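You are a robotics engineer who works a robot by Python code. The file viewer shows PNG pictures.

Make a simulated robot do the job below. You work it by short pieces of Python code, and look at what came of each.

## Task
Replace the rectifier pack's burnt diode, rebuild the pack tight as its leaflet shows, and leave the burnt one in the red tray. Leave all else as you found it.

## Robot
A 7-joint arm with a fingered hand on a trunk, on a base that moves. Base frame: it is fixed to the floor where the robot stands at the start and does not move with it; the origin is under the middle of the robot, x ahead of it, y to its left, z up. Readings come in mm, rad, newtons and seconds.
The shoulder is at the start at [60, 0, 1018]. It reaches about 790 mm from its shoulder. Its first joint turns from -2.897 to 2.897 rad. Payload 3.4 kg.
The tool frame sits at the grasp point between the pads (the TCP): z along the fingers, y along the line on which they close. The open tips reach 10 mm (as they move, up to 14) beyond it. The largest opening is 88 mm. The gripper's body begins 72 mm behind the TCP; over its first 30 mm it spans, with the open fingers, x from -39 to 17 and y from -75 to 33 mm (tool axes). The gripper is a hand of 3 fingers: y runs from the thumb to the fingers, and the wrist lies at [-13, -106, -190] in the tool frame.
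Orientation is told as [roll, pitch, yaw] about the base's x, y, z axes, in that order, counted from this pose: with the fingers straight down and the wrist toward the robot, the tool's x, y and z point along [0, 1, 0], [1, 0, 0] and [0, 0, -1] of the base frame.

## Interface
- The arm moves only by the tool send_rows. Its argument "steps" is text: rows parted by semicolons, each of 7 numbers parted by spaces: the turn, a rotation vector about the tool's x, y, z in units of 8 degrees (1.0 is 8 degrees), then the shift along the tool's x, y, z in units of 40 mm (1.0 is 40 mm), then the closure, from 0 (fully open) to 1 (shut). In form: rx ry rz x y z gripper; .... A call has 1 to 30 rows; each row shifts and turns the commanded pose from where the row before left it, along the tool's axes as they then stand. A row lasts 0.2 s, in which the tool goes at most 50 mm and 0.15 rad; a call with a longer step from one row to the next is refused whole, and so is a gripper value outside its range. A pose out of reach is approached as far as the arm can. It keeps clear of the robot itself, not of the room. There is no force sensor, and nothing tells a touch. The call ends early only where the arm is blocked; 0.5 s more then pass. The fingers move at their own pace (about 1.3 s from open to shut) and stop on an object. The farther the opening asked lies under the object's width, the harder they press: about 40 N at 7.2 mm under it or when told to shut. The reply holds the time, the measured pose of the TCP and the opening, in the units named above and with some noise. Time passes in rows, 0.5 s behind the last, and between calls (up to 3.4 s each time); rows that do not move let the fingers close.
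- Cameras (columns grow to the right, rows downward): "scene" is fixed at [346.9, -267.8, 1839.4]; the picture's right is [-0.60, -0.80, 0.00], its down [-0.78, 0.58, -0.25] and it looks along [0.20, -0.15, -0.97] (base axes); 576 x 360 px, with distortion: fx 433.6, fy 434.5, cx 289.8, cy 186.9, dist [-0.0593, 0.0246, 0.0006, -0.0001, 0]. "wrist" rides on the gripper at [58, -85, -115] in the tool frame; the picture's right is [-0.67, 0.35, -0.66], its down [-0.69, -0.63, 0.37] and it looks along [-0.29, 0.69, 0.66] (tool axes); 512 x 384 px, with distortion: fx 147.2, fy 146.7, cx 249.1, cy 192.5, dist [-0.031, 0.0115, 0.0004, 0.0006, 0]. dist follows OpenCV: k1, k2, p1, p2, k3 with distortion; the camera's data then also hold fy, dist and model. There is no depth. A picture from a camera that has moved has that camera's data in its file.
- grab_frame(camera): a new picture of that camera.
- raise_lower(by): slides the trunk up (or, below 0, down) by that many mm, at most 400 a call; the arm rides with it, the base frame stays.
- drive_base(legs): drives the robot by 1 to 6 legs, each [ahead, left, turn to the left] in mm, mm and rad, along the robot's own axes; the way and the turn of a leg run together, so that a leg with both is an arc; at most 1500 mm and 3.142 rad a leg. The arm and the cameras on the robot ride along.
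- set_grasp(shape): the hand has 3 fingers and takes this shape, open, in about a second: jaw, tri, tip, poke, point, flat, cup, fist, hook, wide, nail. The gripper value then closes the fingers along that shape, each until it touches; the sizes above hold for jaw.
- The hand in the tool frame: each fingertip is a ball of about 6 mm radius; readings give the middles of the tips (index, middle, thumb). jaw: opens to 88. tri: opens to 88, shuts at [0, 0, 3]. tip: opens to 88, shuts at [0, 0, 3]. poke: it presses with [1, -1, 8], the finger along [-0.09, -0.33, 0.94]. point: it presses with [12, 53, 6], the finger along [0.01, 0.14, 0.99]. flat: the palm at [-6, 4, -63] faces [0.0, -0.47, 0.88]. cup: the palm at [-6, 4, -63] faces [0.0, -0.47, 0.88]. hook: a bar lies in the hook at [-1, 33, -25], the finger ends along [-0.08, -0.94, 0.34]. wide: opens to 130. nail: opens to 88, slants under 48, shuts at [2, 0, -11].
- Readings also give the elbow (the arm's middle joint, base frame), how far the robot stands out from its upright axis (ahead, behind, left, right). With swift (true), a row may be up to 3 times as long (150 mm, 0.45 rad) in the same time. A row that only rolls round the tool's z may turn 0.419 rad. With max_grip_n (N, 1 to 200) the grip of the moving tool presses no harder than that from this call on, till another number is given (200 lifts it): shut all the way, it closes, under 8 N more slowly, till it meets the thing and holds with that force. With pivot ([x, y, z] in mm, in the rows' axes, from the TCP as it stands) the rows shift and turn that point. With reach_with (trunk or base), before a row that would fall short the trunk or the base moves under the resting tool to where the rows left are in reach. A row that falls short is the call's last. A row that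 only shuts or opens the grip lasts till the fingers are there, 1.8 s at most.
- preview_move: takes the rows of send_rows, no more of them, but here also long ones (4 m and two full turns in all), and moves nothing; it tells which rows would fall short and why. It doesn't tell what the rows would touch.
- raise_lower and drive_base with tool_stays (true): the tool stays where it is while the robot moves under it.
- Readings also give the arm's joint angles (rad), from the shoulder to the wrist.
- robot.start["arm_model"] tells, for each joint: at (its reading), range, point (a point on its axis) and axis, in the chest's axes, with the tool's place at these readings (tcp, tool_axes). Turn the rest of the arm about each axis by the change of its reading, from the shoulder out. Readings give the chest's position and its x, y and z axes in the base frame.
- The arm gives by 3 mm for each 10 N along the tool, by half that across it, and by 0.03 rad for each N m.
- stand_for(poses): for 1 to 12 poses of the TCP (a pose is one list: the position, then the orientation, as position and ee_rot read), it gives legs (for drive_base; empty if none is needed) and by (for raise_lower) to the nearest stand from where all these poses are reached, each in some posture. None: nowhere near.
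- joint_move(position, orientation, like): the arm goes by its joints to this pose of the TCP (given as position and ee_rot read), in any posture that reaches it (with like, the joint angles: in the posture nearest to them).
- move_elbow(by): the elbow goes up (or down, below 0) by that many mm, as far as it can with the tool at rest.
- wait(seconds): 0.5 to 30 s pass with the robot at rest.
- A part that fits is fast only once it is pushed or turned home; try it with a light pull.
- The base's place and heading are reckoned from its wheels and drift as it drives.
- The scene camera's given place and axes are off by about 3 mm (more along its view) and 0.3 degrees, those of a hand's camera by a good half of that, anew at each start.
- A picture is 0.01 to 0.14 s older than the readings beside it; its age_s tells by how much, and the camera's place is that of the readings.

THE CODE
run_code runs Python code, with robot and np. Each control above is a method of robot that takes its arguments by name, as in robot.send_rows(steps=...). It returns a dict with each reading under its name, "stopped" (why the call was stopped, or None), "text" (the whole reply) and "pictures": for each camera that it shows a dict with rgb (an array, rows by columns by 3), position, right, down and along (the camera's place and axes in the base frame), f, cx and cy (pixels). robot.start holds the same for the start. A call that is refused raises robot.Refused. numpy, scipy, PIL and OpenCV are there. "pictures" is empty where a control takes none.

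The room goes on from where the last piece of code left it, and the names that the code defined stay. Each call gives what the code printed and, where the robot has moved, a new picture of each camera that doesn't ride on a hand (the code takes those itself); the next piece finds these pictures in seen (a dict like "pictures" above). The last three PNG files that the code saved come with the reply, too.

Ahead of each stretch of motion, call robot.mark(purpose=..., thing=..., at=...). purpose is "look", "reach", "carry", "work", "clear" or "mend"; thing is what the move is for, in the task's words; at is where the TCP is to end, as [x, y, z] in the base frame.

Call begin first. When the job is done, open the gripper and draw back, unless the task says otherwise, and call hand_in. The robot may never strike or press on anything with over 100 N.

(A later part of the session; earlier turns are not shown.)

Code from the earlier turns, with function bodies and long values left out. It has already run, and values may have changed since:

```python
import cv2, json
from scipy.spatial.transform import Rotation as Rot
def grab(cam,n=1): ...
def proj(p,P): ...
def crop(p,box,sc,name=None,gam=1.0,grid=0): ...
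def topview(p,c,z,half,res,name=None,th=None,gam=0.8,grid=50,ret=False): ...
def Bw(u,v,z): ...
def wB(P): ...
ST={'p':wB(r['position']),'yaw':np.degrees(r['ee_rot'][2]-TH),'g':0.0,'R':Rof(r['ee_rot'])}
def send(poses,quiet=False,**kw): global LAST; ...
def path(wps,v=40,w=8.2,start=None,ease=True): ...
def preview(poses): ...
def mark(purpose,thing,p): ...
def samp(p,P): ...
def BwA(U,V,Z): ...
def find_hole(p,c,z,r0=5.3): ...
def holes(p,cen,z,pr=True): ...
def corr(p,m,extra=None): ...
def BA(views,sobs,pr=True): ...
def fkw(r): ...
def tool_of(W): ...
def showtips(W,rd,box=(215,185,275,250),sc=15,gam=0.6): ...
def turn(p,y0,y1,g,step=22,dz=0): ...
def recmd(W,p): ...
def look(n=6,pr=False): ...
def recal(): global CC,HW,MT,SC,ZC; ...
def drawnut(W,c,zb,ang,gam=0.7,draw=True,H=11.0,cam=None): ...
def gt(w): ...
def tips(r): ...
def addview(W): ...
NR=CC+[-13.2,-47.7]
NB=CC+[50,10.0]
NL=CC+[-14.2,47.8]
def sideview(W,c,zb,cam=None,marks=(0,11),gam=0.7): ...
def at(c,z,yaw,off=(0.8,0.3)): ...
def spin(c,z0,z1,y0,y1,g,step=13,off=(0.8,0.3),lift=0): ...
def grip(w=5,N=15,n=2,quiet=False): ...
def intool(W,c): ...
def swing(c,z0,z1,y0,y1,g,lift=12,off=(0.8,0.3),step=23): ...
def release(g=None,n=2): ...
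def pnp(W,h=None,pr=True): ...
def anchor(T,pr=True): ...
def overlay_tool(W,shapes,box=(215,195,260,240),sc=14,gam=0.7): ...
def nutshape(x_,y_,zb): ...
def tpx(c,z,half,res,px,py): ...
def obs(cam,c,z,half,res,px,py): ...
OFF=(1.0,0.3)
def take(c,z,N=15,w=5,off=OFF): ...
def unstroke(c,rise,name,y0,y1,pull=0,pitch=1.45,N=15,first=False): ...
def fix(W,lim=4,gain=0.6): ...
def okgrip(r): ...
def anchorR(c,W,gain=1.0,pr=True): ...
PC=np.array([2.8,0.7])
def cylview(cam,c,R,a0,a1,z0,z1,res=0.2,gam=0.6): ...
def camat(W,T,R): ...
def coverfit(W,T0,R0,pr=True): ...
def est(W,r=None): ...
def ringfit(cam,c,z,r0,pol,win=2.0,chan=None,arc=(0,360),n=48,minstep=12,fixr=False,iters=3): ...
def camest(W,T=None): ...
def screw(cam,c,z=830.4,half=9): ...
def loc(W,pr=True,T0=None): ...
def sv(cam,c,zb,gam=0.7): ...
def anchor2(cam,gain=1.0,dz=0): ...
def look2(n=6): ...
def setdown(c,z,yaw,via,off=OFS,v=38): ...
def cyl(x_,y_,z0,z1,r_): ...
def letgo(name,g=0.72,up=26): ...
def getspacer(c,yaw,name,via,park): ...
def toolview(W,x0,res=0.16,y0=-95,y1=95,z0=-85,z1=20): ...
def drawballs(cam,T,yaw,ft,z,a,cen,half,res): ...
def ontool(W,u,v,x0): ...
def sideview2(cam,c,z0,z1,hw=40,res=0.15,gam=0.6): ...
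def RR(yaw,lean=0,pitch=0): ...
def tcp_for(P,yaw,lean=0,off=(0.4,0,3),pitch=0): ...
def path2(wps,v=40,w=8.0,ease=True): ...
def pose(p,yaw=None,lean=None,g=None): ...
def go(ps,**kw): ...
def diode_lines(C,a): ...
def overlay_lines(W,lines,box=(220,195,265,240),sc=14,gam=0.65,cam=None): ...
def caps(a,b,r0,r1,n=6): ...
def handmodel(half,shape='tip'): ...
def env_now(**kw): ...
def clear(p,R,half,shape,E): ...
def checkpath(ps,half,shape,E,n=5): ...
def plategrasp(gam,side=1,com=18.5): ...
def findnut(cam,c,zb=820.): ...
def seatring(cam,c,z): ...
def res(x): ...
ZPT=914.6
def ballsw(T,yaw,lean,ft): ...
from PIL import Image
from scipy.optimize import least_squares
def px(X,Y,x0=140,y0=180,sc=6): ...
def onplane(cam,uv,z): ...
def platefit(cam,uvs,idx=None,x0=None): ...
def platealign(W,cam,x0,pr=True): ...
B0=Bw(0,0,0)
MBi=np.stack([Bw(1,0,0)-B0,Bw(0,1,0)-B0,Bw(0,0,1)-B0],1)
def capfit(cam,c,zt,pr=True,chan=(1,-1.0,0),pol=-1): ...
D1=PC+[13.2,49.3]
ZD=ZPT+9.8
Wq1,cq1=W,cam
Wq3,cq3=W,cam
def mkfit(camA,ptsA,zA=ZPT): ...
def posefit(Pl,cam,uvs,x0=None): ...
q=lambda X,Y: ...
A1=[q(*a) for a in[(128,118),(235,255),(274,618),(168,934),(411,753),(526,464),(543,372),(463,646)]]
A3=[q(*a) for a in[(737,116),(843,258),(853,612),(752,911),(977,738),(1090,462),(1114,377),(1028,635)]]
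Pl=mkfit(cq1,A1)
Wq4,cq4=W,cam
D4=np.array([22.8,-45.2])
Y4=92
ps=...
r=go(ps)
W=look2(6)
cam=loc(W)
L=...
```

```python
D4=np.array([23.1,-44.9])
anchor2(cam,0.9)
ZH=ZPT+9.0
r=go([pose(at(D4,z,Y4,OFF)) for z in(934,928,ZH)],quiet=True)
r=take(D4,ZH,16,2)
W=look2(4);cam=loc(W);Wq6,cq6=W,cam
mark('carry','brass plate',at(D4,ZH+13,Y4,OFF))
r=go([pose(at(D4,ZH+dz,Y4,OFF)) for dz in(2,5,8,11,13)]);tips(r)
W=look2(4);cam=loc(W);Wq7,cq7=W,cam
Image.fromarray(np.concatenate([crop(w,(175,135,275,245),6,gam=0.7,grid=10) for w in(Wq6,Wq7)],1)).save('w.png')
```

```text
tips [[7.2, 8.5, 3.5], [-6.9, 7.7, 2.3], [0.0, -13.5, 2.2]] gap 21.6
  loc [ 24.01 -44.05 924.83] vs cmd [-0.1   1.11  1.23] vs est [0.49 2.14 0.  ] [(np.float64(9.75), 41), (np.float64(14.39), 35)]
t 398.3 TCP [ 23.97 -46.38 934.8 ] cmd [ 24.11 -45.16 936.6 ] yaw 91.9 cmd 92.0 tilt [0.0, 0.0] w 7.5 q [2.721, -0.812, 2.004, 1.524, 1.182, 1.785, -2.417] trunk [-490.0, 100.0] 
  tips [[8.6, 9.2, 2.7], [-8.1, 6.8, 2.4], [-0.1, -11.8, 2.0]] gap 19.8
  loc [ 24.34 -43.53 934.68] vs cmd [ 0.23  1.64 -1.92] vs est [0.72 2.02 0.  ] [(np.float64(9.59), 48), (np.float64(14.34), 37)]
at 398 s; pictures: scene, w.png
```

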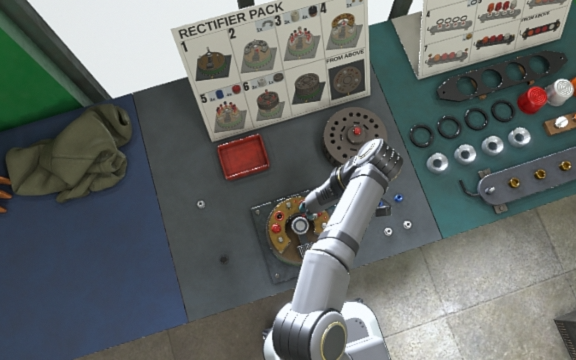

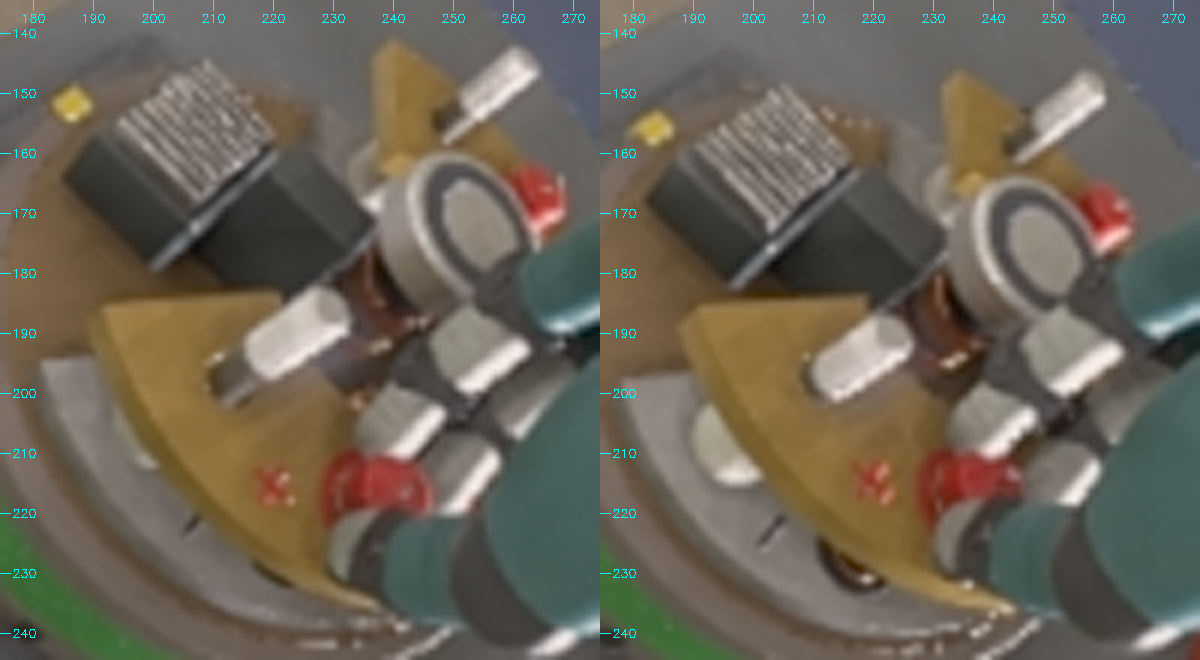

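```python
ST['pitch']=0
def poseP(P,yaw,lean,pitch,off,g=None):
    return (tcp_for(P,yaw,lean,off,pitch),yaw,ST['g'] if g is None else g,RR(yaw,lean,pitch),lean,pitch)
def goP(ps,**kw):
    r=go(ps,**kw);ST['pitch']=ps[-1][5] if len(ps[-1])>5 else 0;return r
OC=(1.0,0.3,4.0);Pc=np.r_[D4,ZH+13-4]
ps=[poseP(Pc,Y4,0,pt,OC) for pt in(-2,-5,-8,-10)]
preview(ps)
r=goP(ps);tips(r)
W=look2(4);cam=loc(W);Wq8,cq8=W,cam
Image.fromarray(np.concatenate([crop(w,(175,125,275,245),6,gam=0.7,grid=10) for w in(Wq7,Wq8)],1)).save('w.png')
```

```text
4 every row is in reach
fingertips at the last pose, as now bent (base frame): [[458.0, -416.0, 934.0], [474.0, -423.0, 935.0], [461.0, -437.0, 932.0]]
t 399.3 TCP [ 25.05 -46.75 935.3 ] cmd [ 24.13 -45.85 936.49] yaw 91.8 cmd 92.0 tilt [0.001, -0.17] w 6.8 q [2.857, -0.843, 2.091, 1.475, 1.262, 1.899, -2.443] trunk [-490.0, 100.0] 
  tips [[8.1, 9.1, 3.4], [-7.7, 6.3, 1.9], [-1.0, -10.3, 1.6]] gap 18.0
  loc [ 24.23 -46.11 935.94] vs cmd [ 0.1  -0.26 -0.55] vs est [0.41 0.23 0.  ] [(np.float64(9.79), 48), (np.float64(14.38), 40)]
at 399 s; pictures: scene, w.png
```

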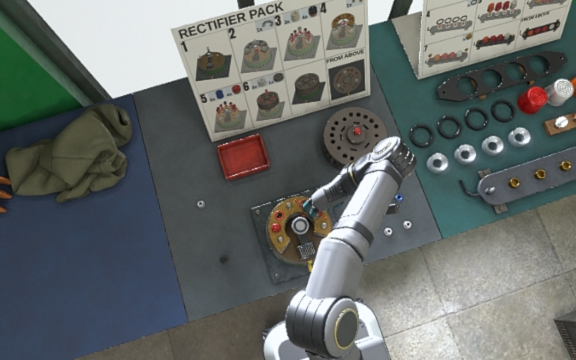

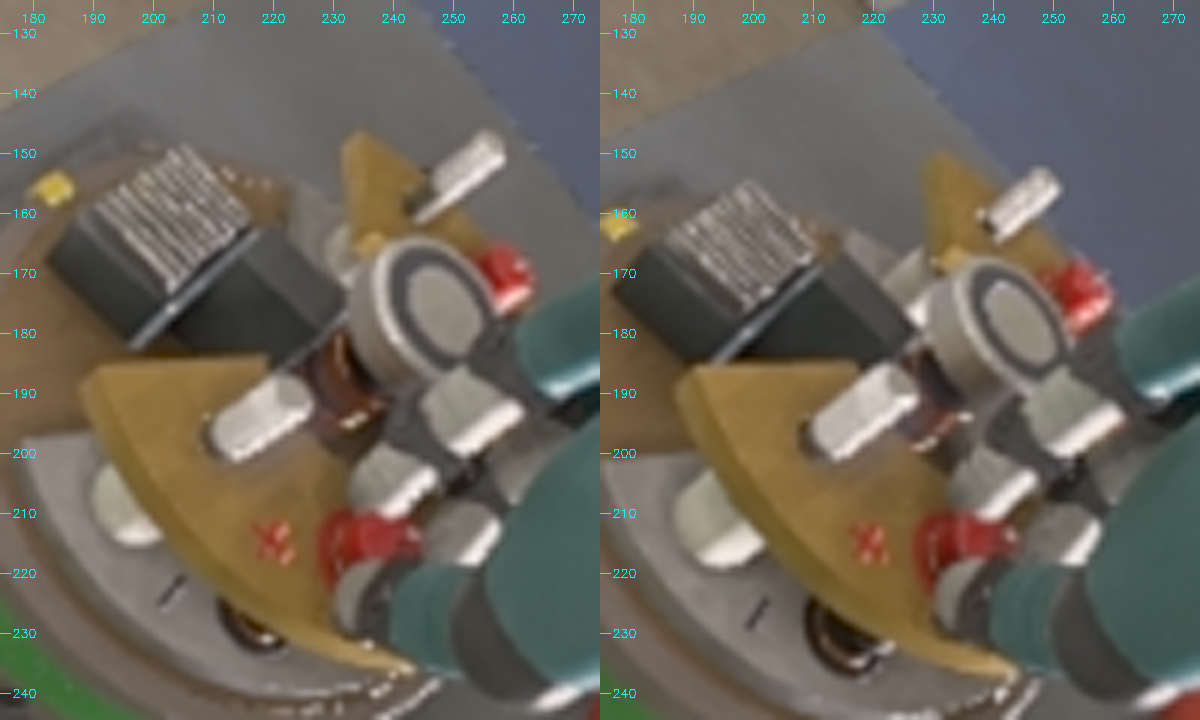

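```python
a=[crop(w,(180,130,270,245),6.5,gam=0.7,grid=10) for w in(Wq6,Wq8)]
Image.fromarray(np.concatenate(a,1)).save('w.png')
Image.fromarray(np.concatenate([crop(w,(222,195,262,235),10,gam=0.6) for w in(Wq6,Wq7,Wq8)],1)).save('w2.png')
topview(cam,Bw(*PC,0),ZPT+10,80,0.16,'t.png',grid=20);
```

```text
at 399 s; pictures: w.png, w2.png, t.png
```

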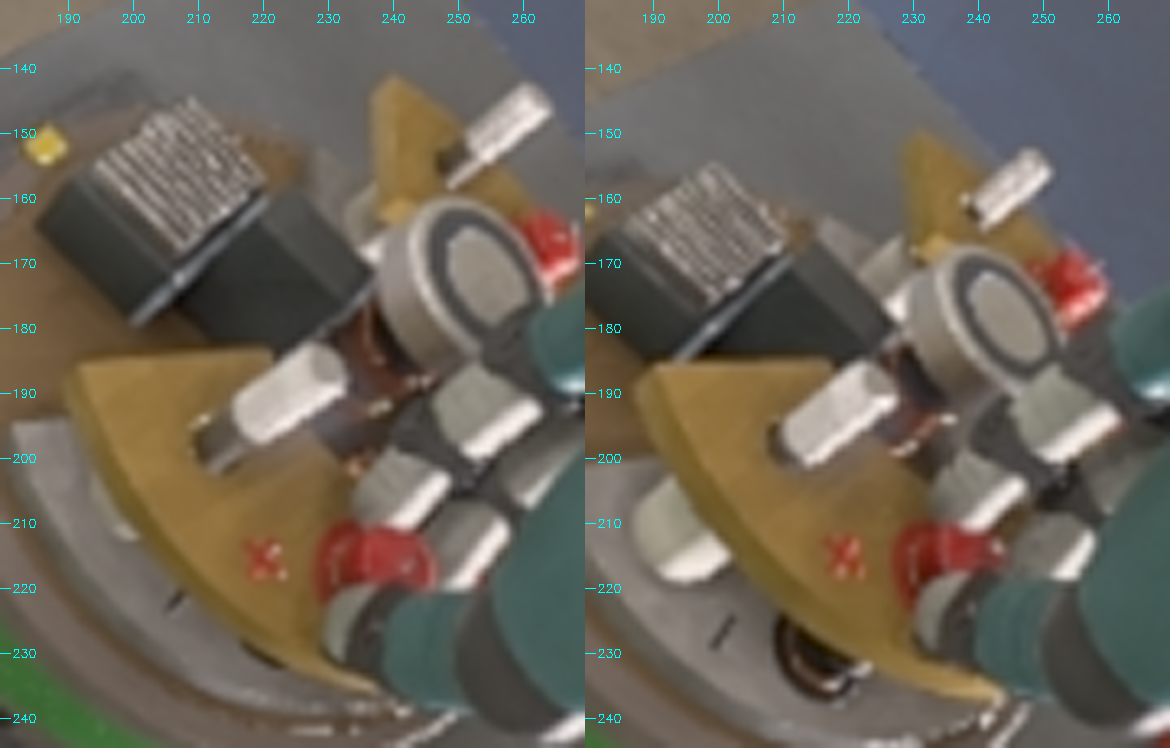

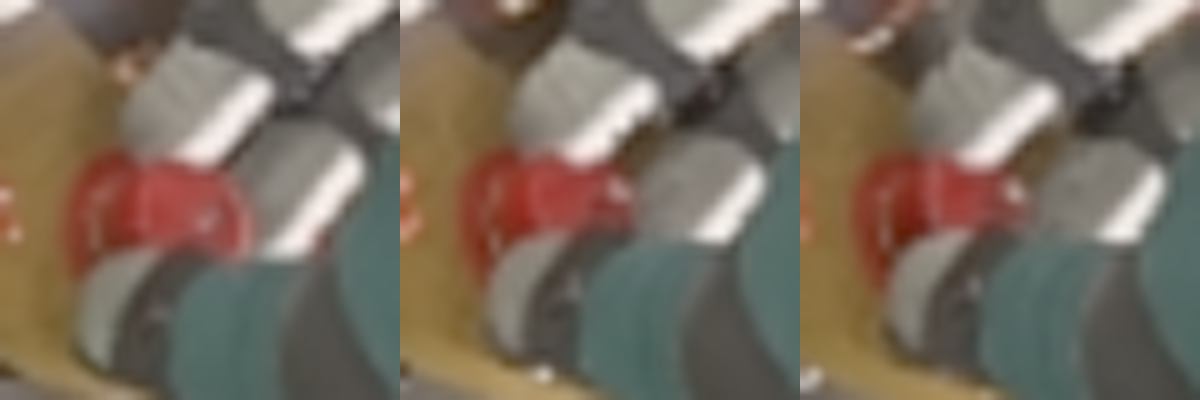

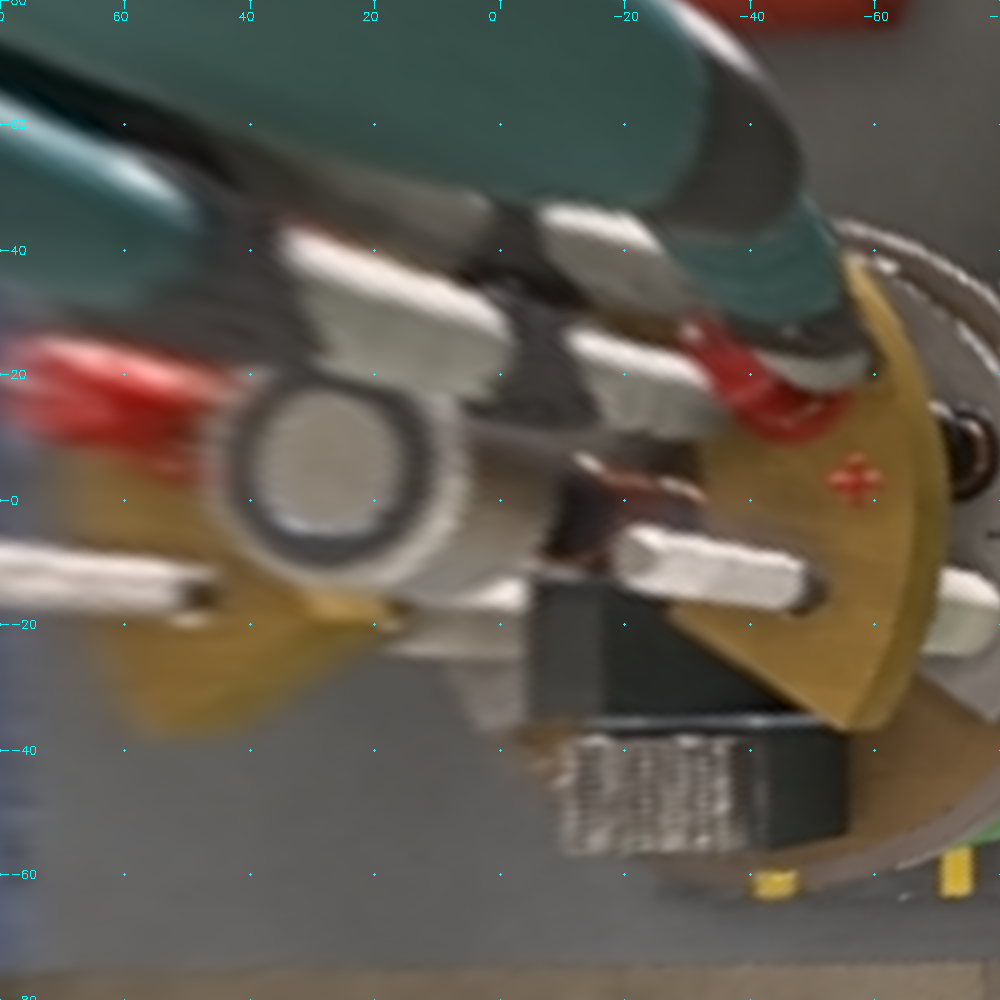

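```python
r=robot.wait(seconds=3);LAST=r;tips(r);print(r['width'])
W=look2(6);cam=loc(W);Wq9,cq9=W,cam
def shift(Wa,Wb,c,h=6):
    f=lambda W:cv2.GaussianBlur(W['rgb'].astype(np.float32),(0,0),0.6)
    out=[]
    A=f(Wa);B=f(Wb);xs,ys=np.meshgrid(np.arange(-h,h+1.),np.arange(-h,h+1.))
    g=lambda I,d:cv2.remap(I,(xs+c[0]+d[0]).astype(np.float32),(ys+c[1]+d[1]).astype(np.float32),cv2.INTER_CUBIC)
    nrm=lambda a:a/(a.sum(-1,keepdims=True)+10)
    T=nrm(g(A,(0,0)));best=None
    for rng,st in((3,0.5),(0.5,0.1)):
        d0=(0,0) if best is None else best[1]
        for dx in np.arange(-rng,rng+.01,st):
            for dy in np.arange(-rng,rng+.01,st):
                d=(d0[0]+dx,d0[1]+dy);e=((nrm(g(B,d))-T)**2).mean()
                if best is None or e<best[0]: best=(e,d)
    return np.round(best[1],2)
FE=[(231,151),(189,186),(219,215)]
print([shift(Wq8,Wq9,c,5) for c in FE])
Image.fromarray(np.concatenate([crop(w,(180,130,270,245),6.5,gam=0.7,grid=10) for w in(Wq8,Wq9)],1)).save('w.png')
```

```text
tips [[6.3, 8.7, 3.9], [-7.8, 6.2, 3.4], [0.3, -11.2, 1.8]] gap 18.6
6.5
  loc [ 23.78 -45.67 935.78] vs cmd [-0.35  0.18 -0.71] vs est [0.35 0.29 0.  ] [(np.float64(9.76), 48), (np.float64(14.24), 47)]
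[array([0.5, 0.1]), array([0.2, 0.3]), array([0.1, 0.7])]
at 402 s; pictures: scene, w.png
```

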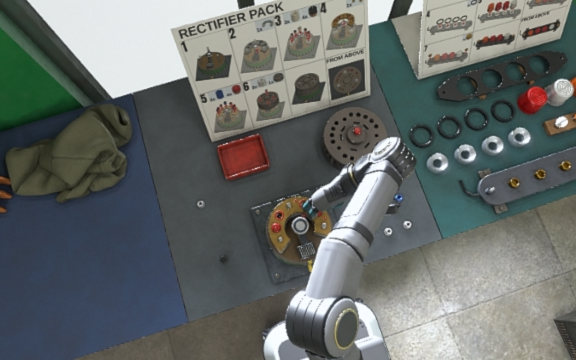

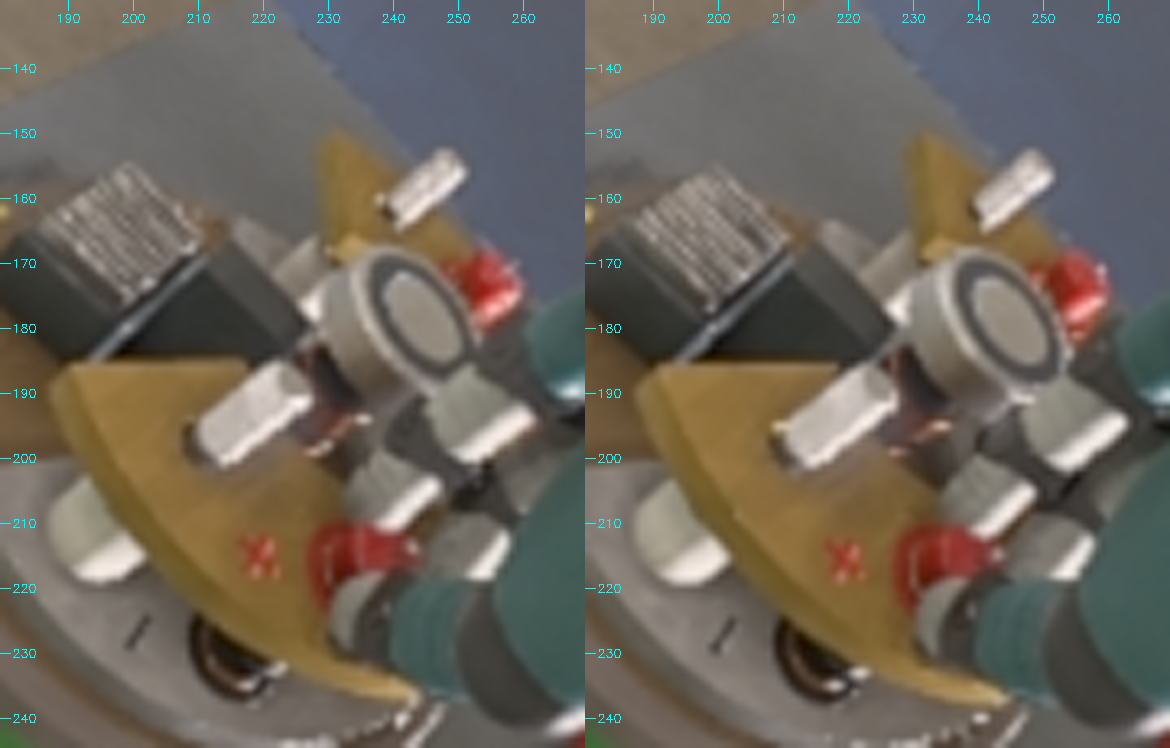

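```python
r=robot.wait(seconds=4);LAST=r;tips(r);print(r['width'])
W=look2(6);cam=loc(W);Wq10,cq10=W,cam
print([shift(Wq9,Wq10,c,5) for c in FE])
Image.fromarray(np.concatenate([crop(w,(222,195,262,235),10,gam=0.6) for w in(Wq8,Wq9,Wq10)],1)).save('w2.png')
```

```text
tips [[8.3, 3.0, 0.9], [-6.5, 2.1, 1.8], [-0.6, -4.7, 0.2]] gap 7.2
4.9
  loc [ 24.31 -45.12 936.32] vs cmd [ 0.17  0.73 -0.17] vs est [0.3  0.78 0.  ] [(np.float64(9.72), 48), (np.float64(14.29), 42)]
[array([-3.5,  3.5]), array([-1.7,  1.6]), array([-3.5,  3.1])]
at 407 s; pictures: scene, w2.png
```

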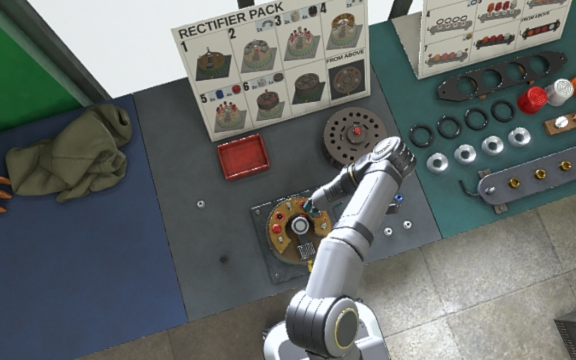

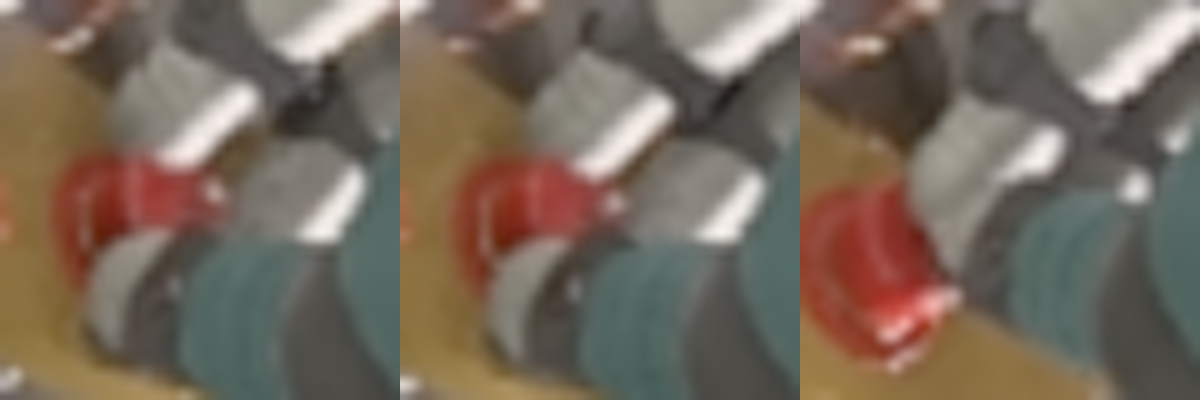

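```python
mark('mend','brass plate (by its right red diode)',at(D4,ZH,Y4,OFF))
r=goP([poseP(Pc+[0,0,1],Y4,0,-5,OC,0.8),poseP(Pc+[0,0,1],Y4,0,0,OC,0.77)]);tips(r)
W=look2(6);cam=loc(W);Wq11,cq11=W,cam
topview(cam,Bw(*PC,0),ZPT,80,0.16,'t.png',grid=20)
L=[]
for c in(D1,D4): L+=diode_lines(np.r_[c,ZPT+5],[0,0,1])[:2]+diode_lines(np.r_[c,ZPT+5],[0,0,1])[3:]
Image.fromarray(overlay_lines(W,L,(170,140,290,260),8,0.8,cam)).save('w.png')
def stage1(c,sh=(3,9)):
    P=np.r_[c,ZH-4];sh=np.r_[sh,0.]
    return [poseP(P+[0,0,dz]+k*sh,Y4,0,pt,OC,gt(2)) for dz,pt,k in((3,-3,0),(8,-7,0),(16,-10,0),(28,-10.5,0),(40,-11,0),(49,-11,0),(51,-11,0.35),(49,-11,0.9),(44,-10,1),(39,-7,1),(37,-4,1))]
preview([pose(at(D4,ZH,Y4,OFF))]+stage1(D4))
```

```text
t 407.5 TCP [ 25.39 -46.21 936.8 ] cmd [ 24.11 -45.16 937.6 ] yaw 91.9 cmd 92.0 tilt [-0.001, -0.001] w 19.4 q [2.726, -0.812, 2.004, 1.515, 1.182, 1.791, -2.414] trunk [-490.0, 100.0] 
  tips [[7.2, 16.9, 3.2], [-7.6, 15.9, 2.9], [-0.2, -17.4, 3.2]] gap 33.8
  loc [ 24.84 -44.65 937.4 ] vs cmd [ 0.73  0.51 -0.2 ] vs est [-0.41  0.57  0.  ] [(np.float64(9.69), 48), (np.float64(14.4), 35)]
12 every row is in reach
fingertips at the last pose, as now bent (base frame): [[468.0, -402.0, 958.0], [482.0, -406.0, 958.0], [465.0, -436.0, 956.0]]
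at 408 s; pictures: scene, t.png, w.png
```

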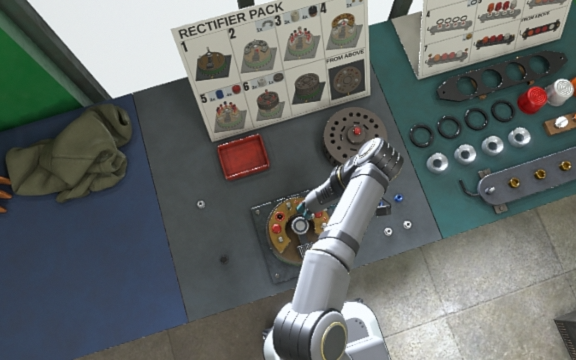

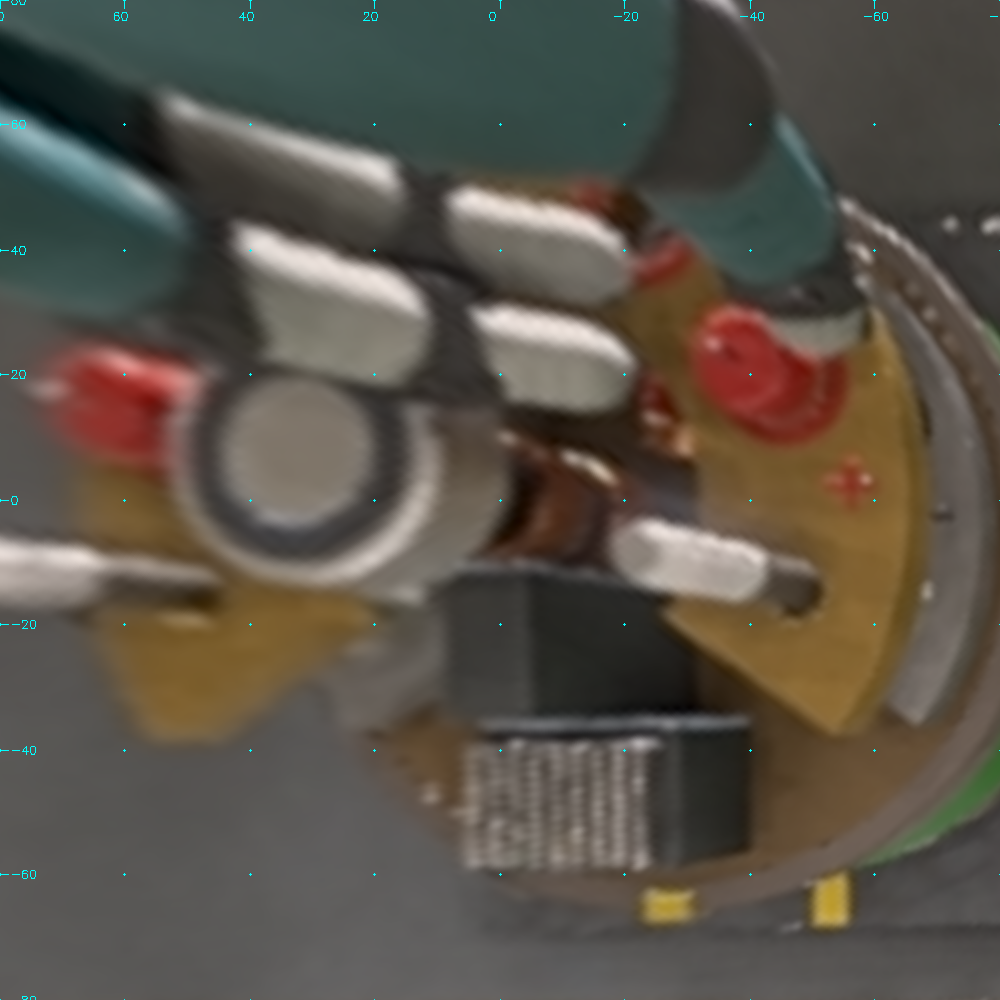

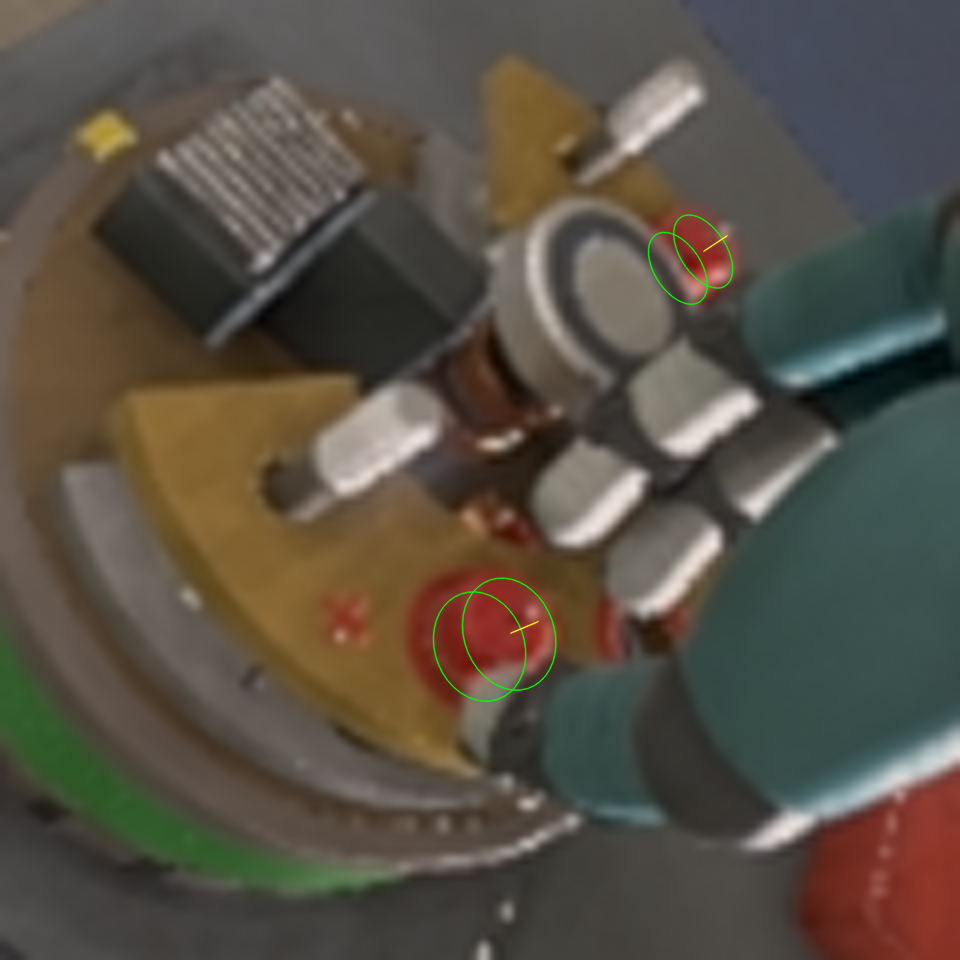

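```python
sr=seatring(cam,[21.7,-44.7],ZPT);print(sr)
D4=np.array([21.8,-44.8])
anchor2(cam,0.9)
r=goP([pose(at(D4,z,Y4,OFF)) for z in(932,927,ZH)],quiet=True)
r=take(D4,ZH,16,2)
ps=stage1(D4);mark('carry','brass plate',ps[-1][0])
r=goP(ps);tips(r)
W=look2(4);cam=loc(W);Wq12,cq12=W,cam
crop(W,(165,115,295,260),7,'w.png',gam=0.7,grid=10)
topview(cam,Bw(*PC,0),951.5,80,0.16,'t.png',grid=20);
```

```text
(array([ 21.91, -44.81]), np.float64(10.58545962658594), np.float64(0.07566840952823739), 21)
  tips [[7.4, 8.6, 2.3], [-7.6, 10.0, 1.1], [-0.3, -13.7, 3.6]] gap 23.0
t 412.5 TCP [ 24.78 -37.74 960.8 ] cmd [ 25.82 -36.34 960.57] yaw 92.3 cmd 92.0 tilt [-0.002, -0.074] w 4.8 q [2.752, -0.78, 2.018, 1.477, 1.201, 1.864, -2.379] trunk [-490.0, 100.0] 
  tips [[6.5, 5.7, 3.1], [-7.7, 5.8, 1.9], [0.0, -2.8, 0.3]] gap 8.6
  loc [ 24.73 -36.59 961.5 ] vs cmd [-1.09 -0.24  0.93] vs est [0.32 0.73 0.  ] [(np.float64(9.93), 48), (np.float64(14.42), 47)]
at 412 s; pictures: scene, w.png, t.png
```

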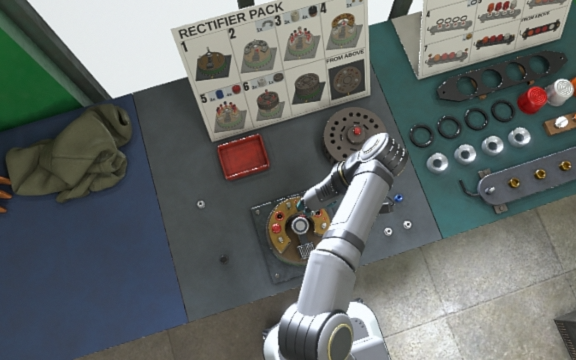

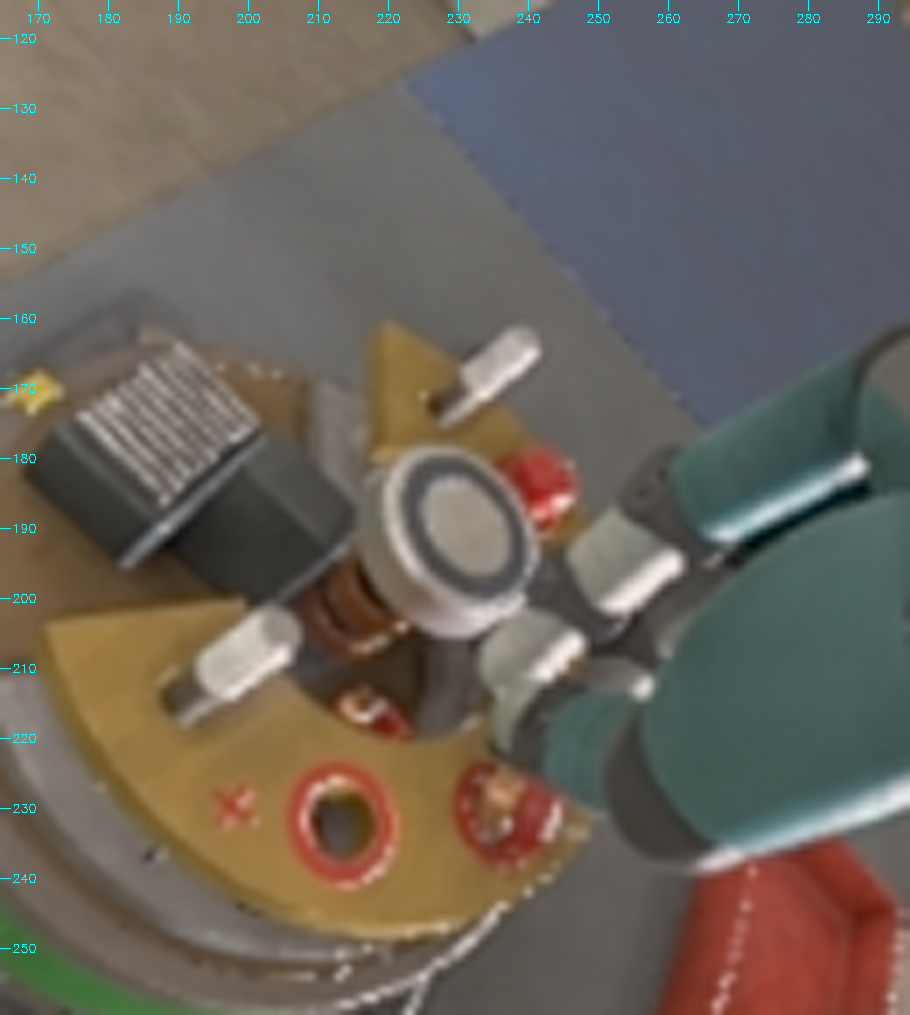

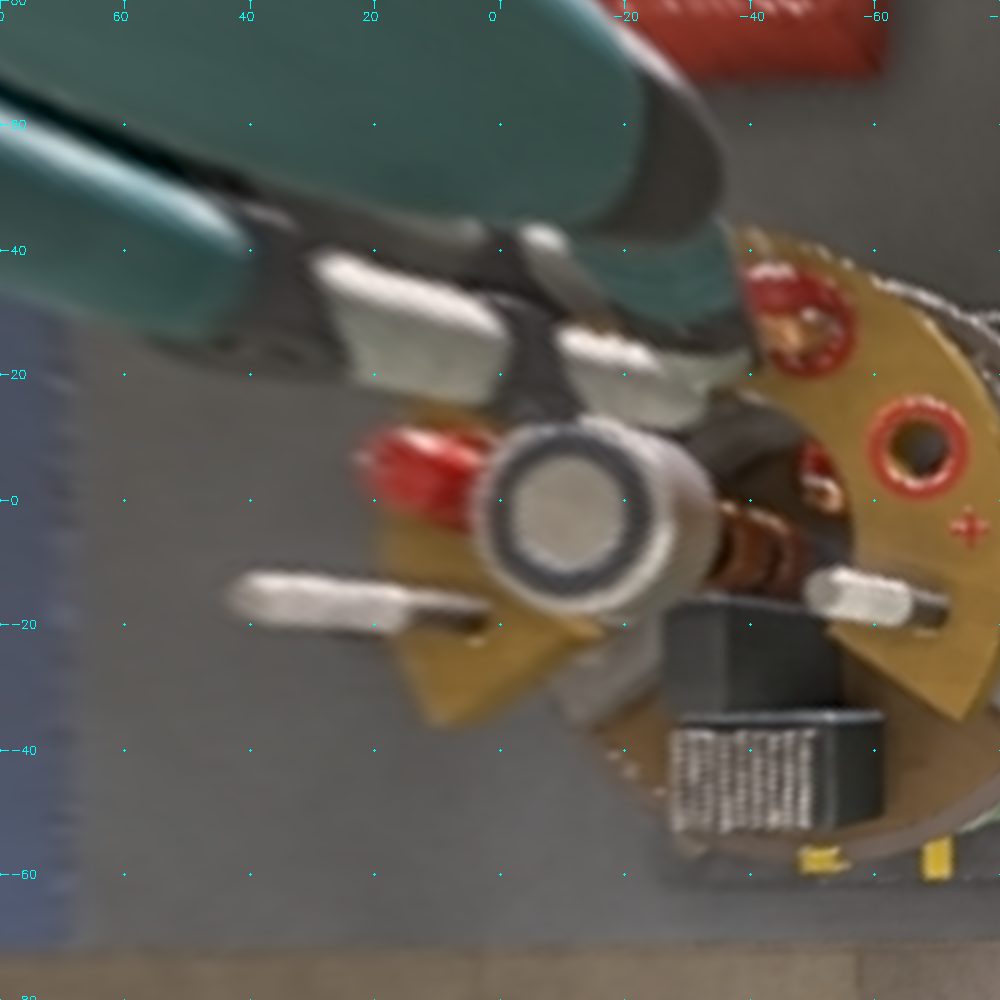

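```python
W=look2(10);cam=loc(W);Wq12,cq12=W,cam
crop(W,(220,212,256,248),24,'w.png',gam=0.7,grid=5)
topview(cam,Bw(*(PC+[45,-22]),0),ZPT+5,25,0.06,'t.png',grid=10)
S=grab('scene',10);crop(S,(265,190,335,260),12,'s.png');print(wB(cam['position']))
```

```text
loc [ 24.73 -36.58 961.5 ] vs cmd [-1.09 -0.24  0.93] vs est [0.32 0.74 0.  ] [(np.float64(9.93), 48), (np.float64(14.42), 47)]
[ -27.86 -135.41 1070.06]
at 412 s; pictures: w.png, t.png, s.png
```

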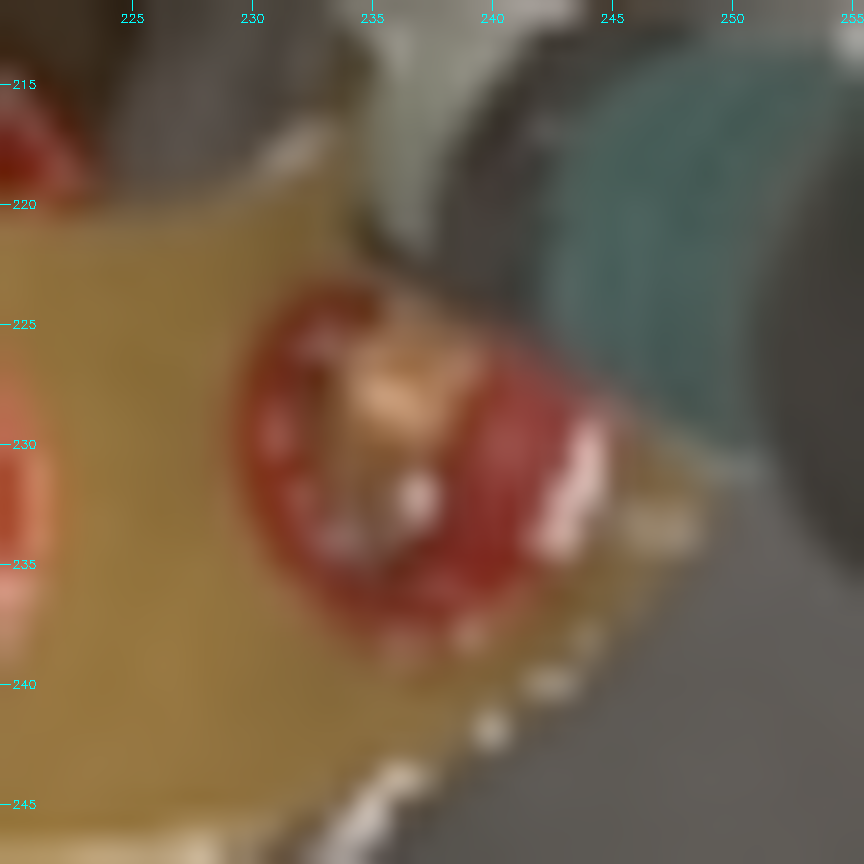

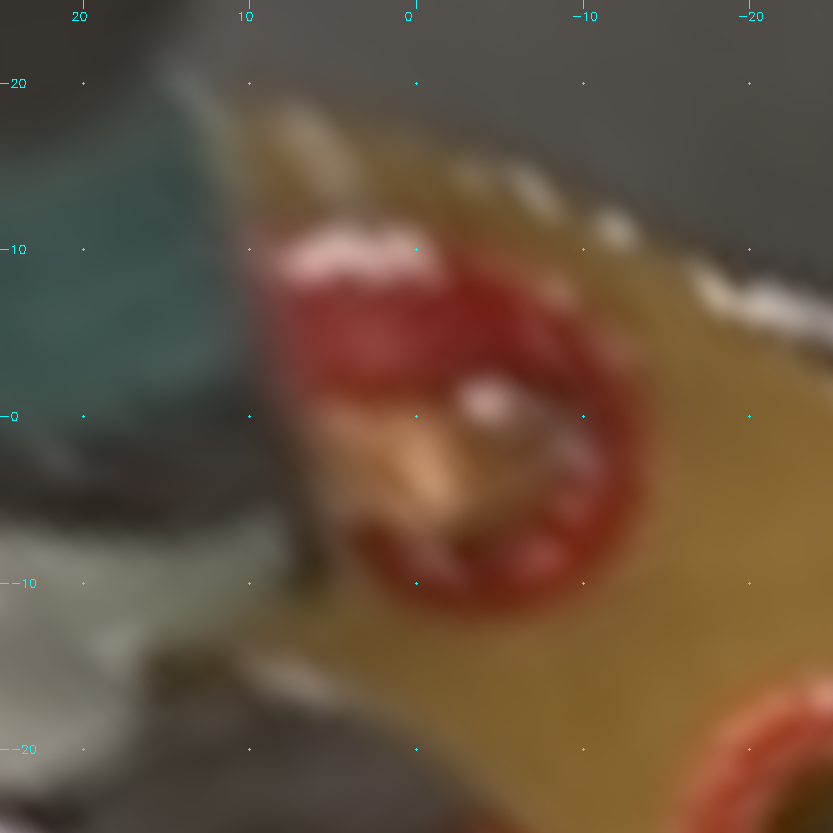

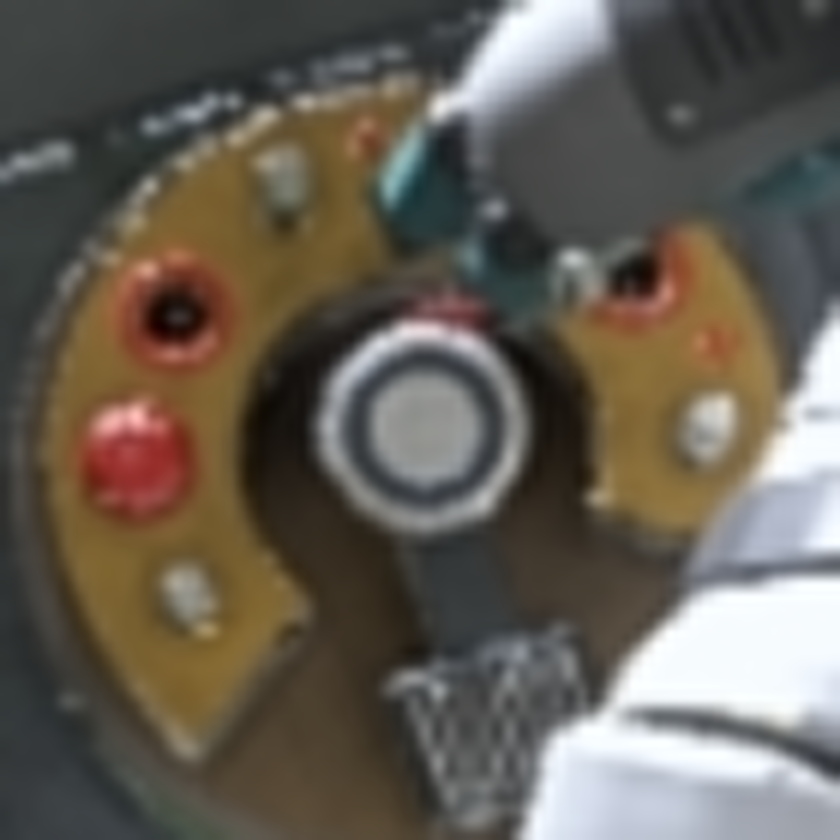

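```python
C3=PC+[48.5,-21.5]
mark('mend','red diode lying on the plate',np.r_[C3,922])
r=robot.set_grasp(shape='nail');LAST=r;ST['g']=0;tips(r);print(r['width'])
ps=[poseP(np.r_[ST['p'][:2]+(C3-ST['p'][:2])*k,z],90,0,pt,(0,0,0),g) for k,z,pt,g in((0.15,962,-3,0.3),(0.5,961,-1.5,0.55),(0.85,958,0,0.68),(1,952,0,0.68),(1,946,0,0.68),(1,943,0,0.68))]
preview(ps)
r=goP(ps,max_grip_n=5);tips(r)
W=look2(8);cam=loc(W);Wr0,cr0=W,cam
crop(W,(205,180,275,250),14,'w.png',gam=0.7,grid=5);a,f=toolview(W,0,0.12,-60,60,-60,25);Image.fromarray(a).save('b.png')
```

```text
tips [[1.1, 46.0, 3.3], [-8.8, -3.8, -37.5], [-0.4, -48.0, 2.7]] gap 69.1
80.0
6 every row is in reach
fingertips at the last pose, as now bent (base frame): [[513.0, -367.0, 941.0], [503.0, -419.0, 980.0], [481.0, -459.0, 940.0]]
t 415.4 TCP [ 51.57 -21.27 942.4 ] cmd [ 51.3 -20.8 943. ] yaw 89.9 cmd 90.0 tilt [0.003, -0.006] w 29.2 q [2.721, -0.841, 2.032, 1.419, 1.243, 1.778, -2.286] trunk [-490.0, 100.0] 
  tips [[1.6, 19.3, -11.1], [-6.8, -3.2, -40.2], [1.2, -20.6, -12.0]] gap 28.7
  loc [ 50.42 -20.37 943.43] vs cmd [-0.88  0.43  0.43] vs est [-0.49  0.57  0.  ] [(np.float64(9.72), 48), (np.float64(14.97), 47)]
at 415 s; pictures: scene, w.png, b.png
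```

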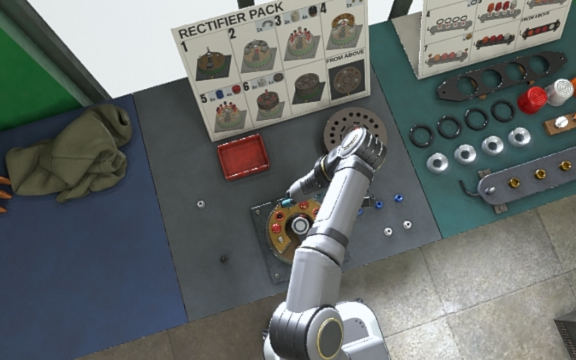

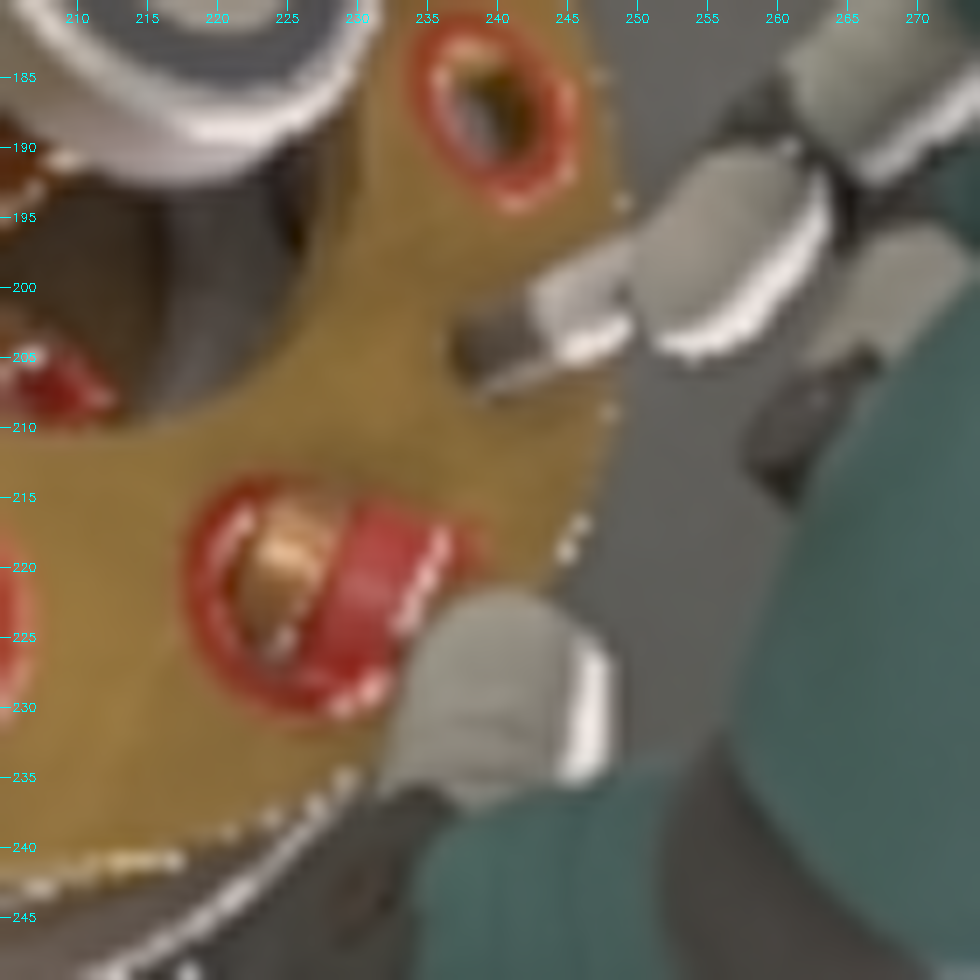

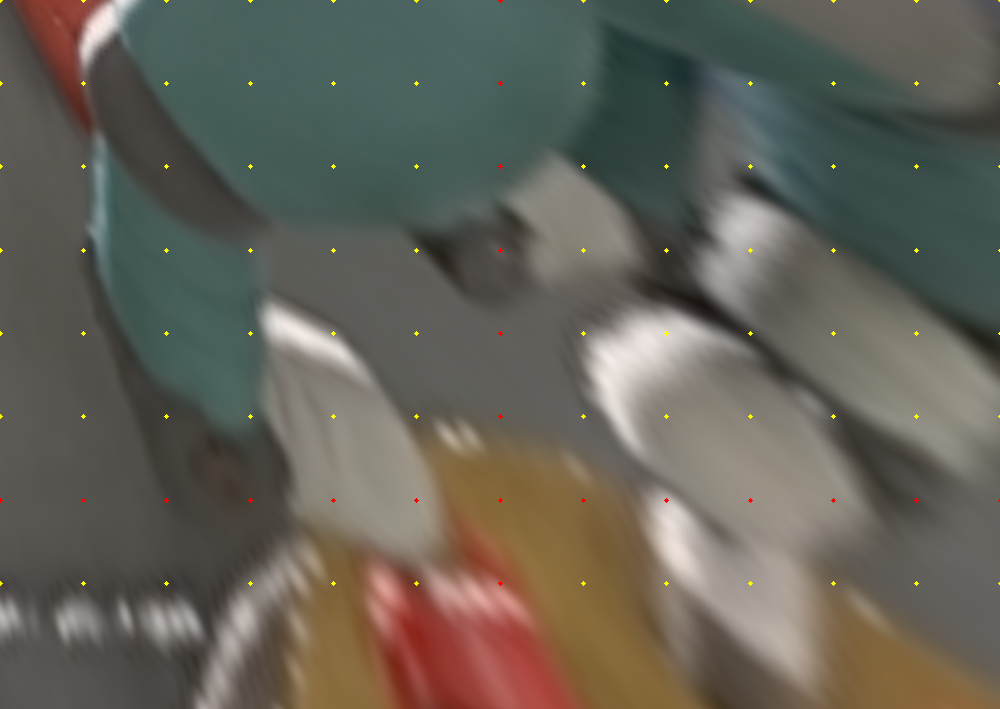

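```python
def dl(C,a,col=(0,255,0)):
    a=np.array(a,float);a/=np.linalg.norm(a);e1=np.cross(a,[0.3,0.5,0.81]);e1/=np.linalg.norm(e1);e2=np.cross(a,e1);t=np.linspace(0,2*np.pi,40)[:,None]
    cir=lambda s_,r_:np.array(C)+s_*a+r_*(np.cos(t)*e1+np.sin(t)*e2)
    return [(cir(3.6,7.3),col),(cir(-3.6,7.3),col),(cir(-10.5,5.9),(0,255,255)),(np.array([C+3.6*a,C+9*a]),(255,255,0))]
def ax(az,el): az,el=np.radians([az,el]);return np.array([np.cos(az)*np.cos(el),np.sin(az)*np.cos(el),np.sin(el)])
def circ(c,z,r): t=np.linspace(0,2*np.pi,50);return np.stack([c[0]+r*np.cos(t),c[1]+r*np.sin(t),0*t+z],1)
print(seatring(cr0,PC+[36.8,35.9],ZPT),seatring(cr0,PC+[45.5,-22.3],ZPT),seatring(cq12,PC+[19,-45.5],ZPT))
D3=PC+[45.2,-22.7]
ims=[]
for az,el,C in((-5,15,np.r_[D3+[6,0],ZPT+7.5]),(-5,40,np.r_[D3+[5.5,0],ZPT+7.5])):
    L=dl(C,ax(az,el))+[(circ(D3,ZPT,10.6),(255,255,255)),(circ(D3,ZPT,6.1),(255,255,255))]
    ims.append(np.concatenate([overlay_lines(Wq12,L,(224,217,252,245),18,0.7,cq12),overlay_lines(Wr0,L,(214,207,242,235),18,0.7,cr0)],1))
Image.fromarray(np.concatenate(ims,0)).save('w.png')
S=grab('scene',10);crop(S,(265,190,335,260),12,'s.png');
```

```text
(array([39.95, 36.57]), np.float64(11.190630175051544), np.float64(0.2121881661864098), 37) (array([ 48.6, -21. ]), np.float64(11.004552879991424), np.float64(0.11294953959770915), 33) (array([ 23.07, -44.63]), np.float64(10.925791261039155), np.float64(0.10169085475986783), 40)
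at 415 s; pictures: w.png, s.png
```

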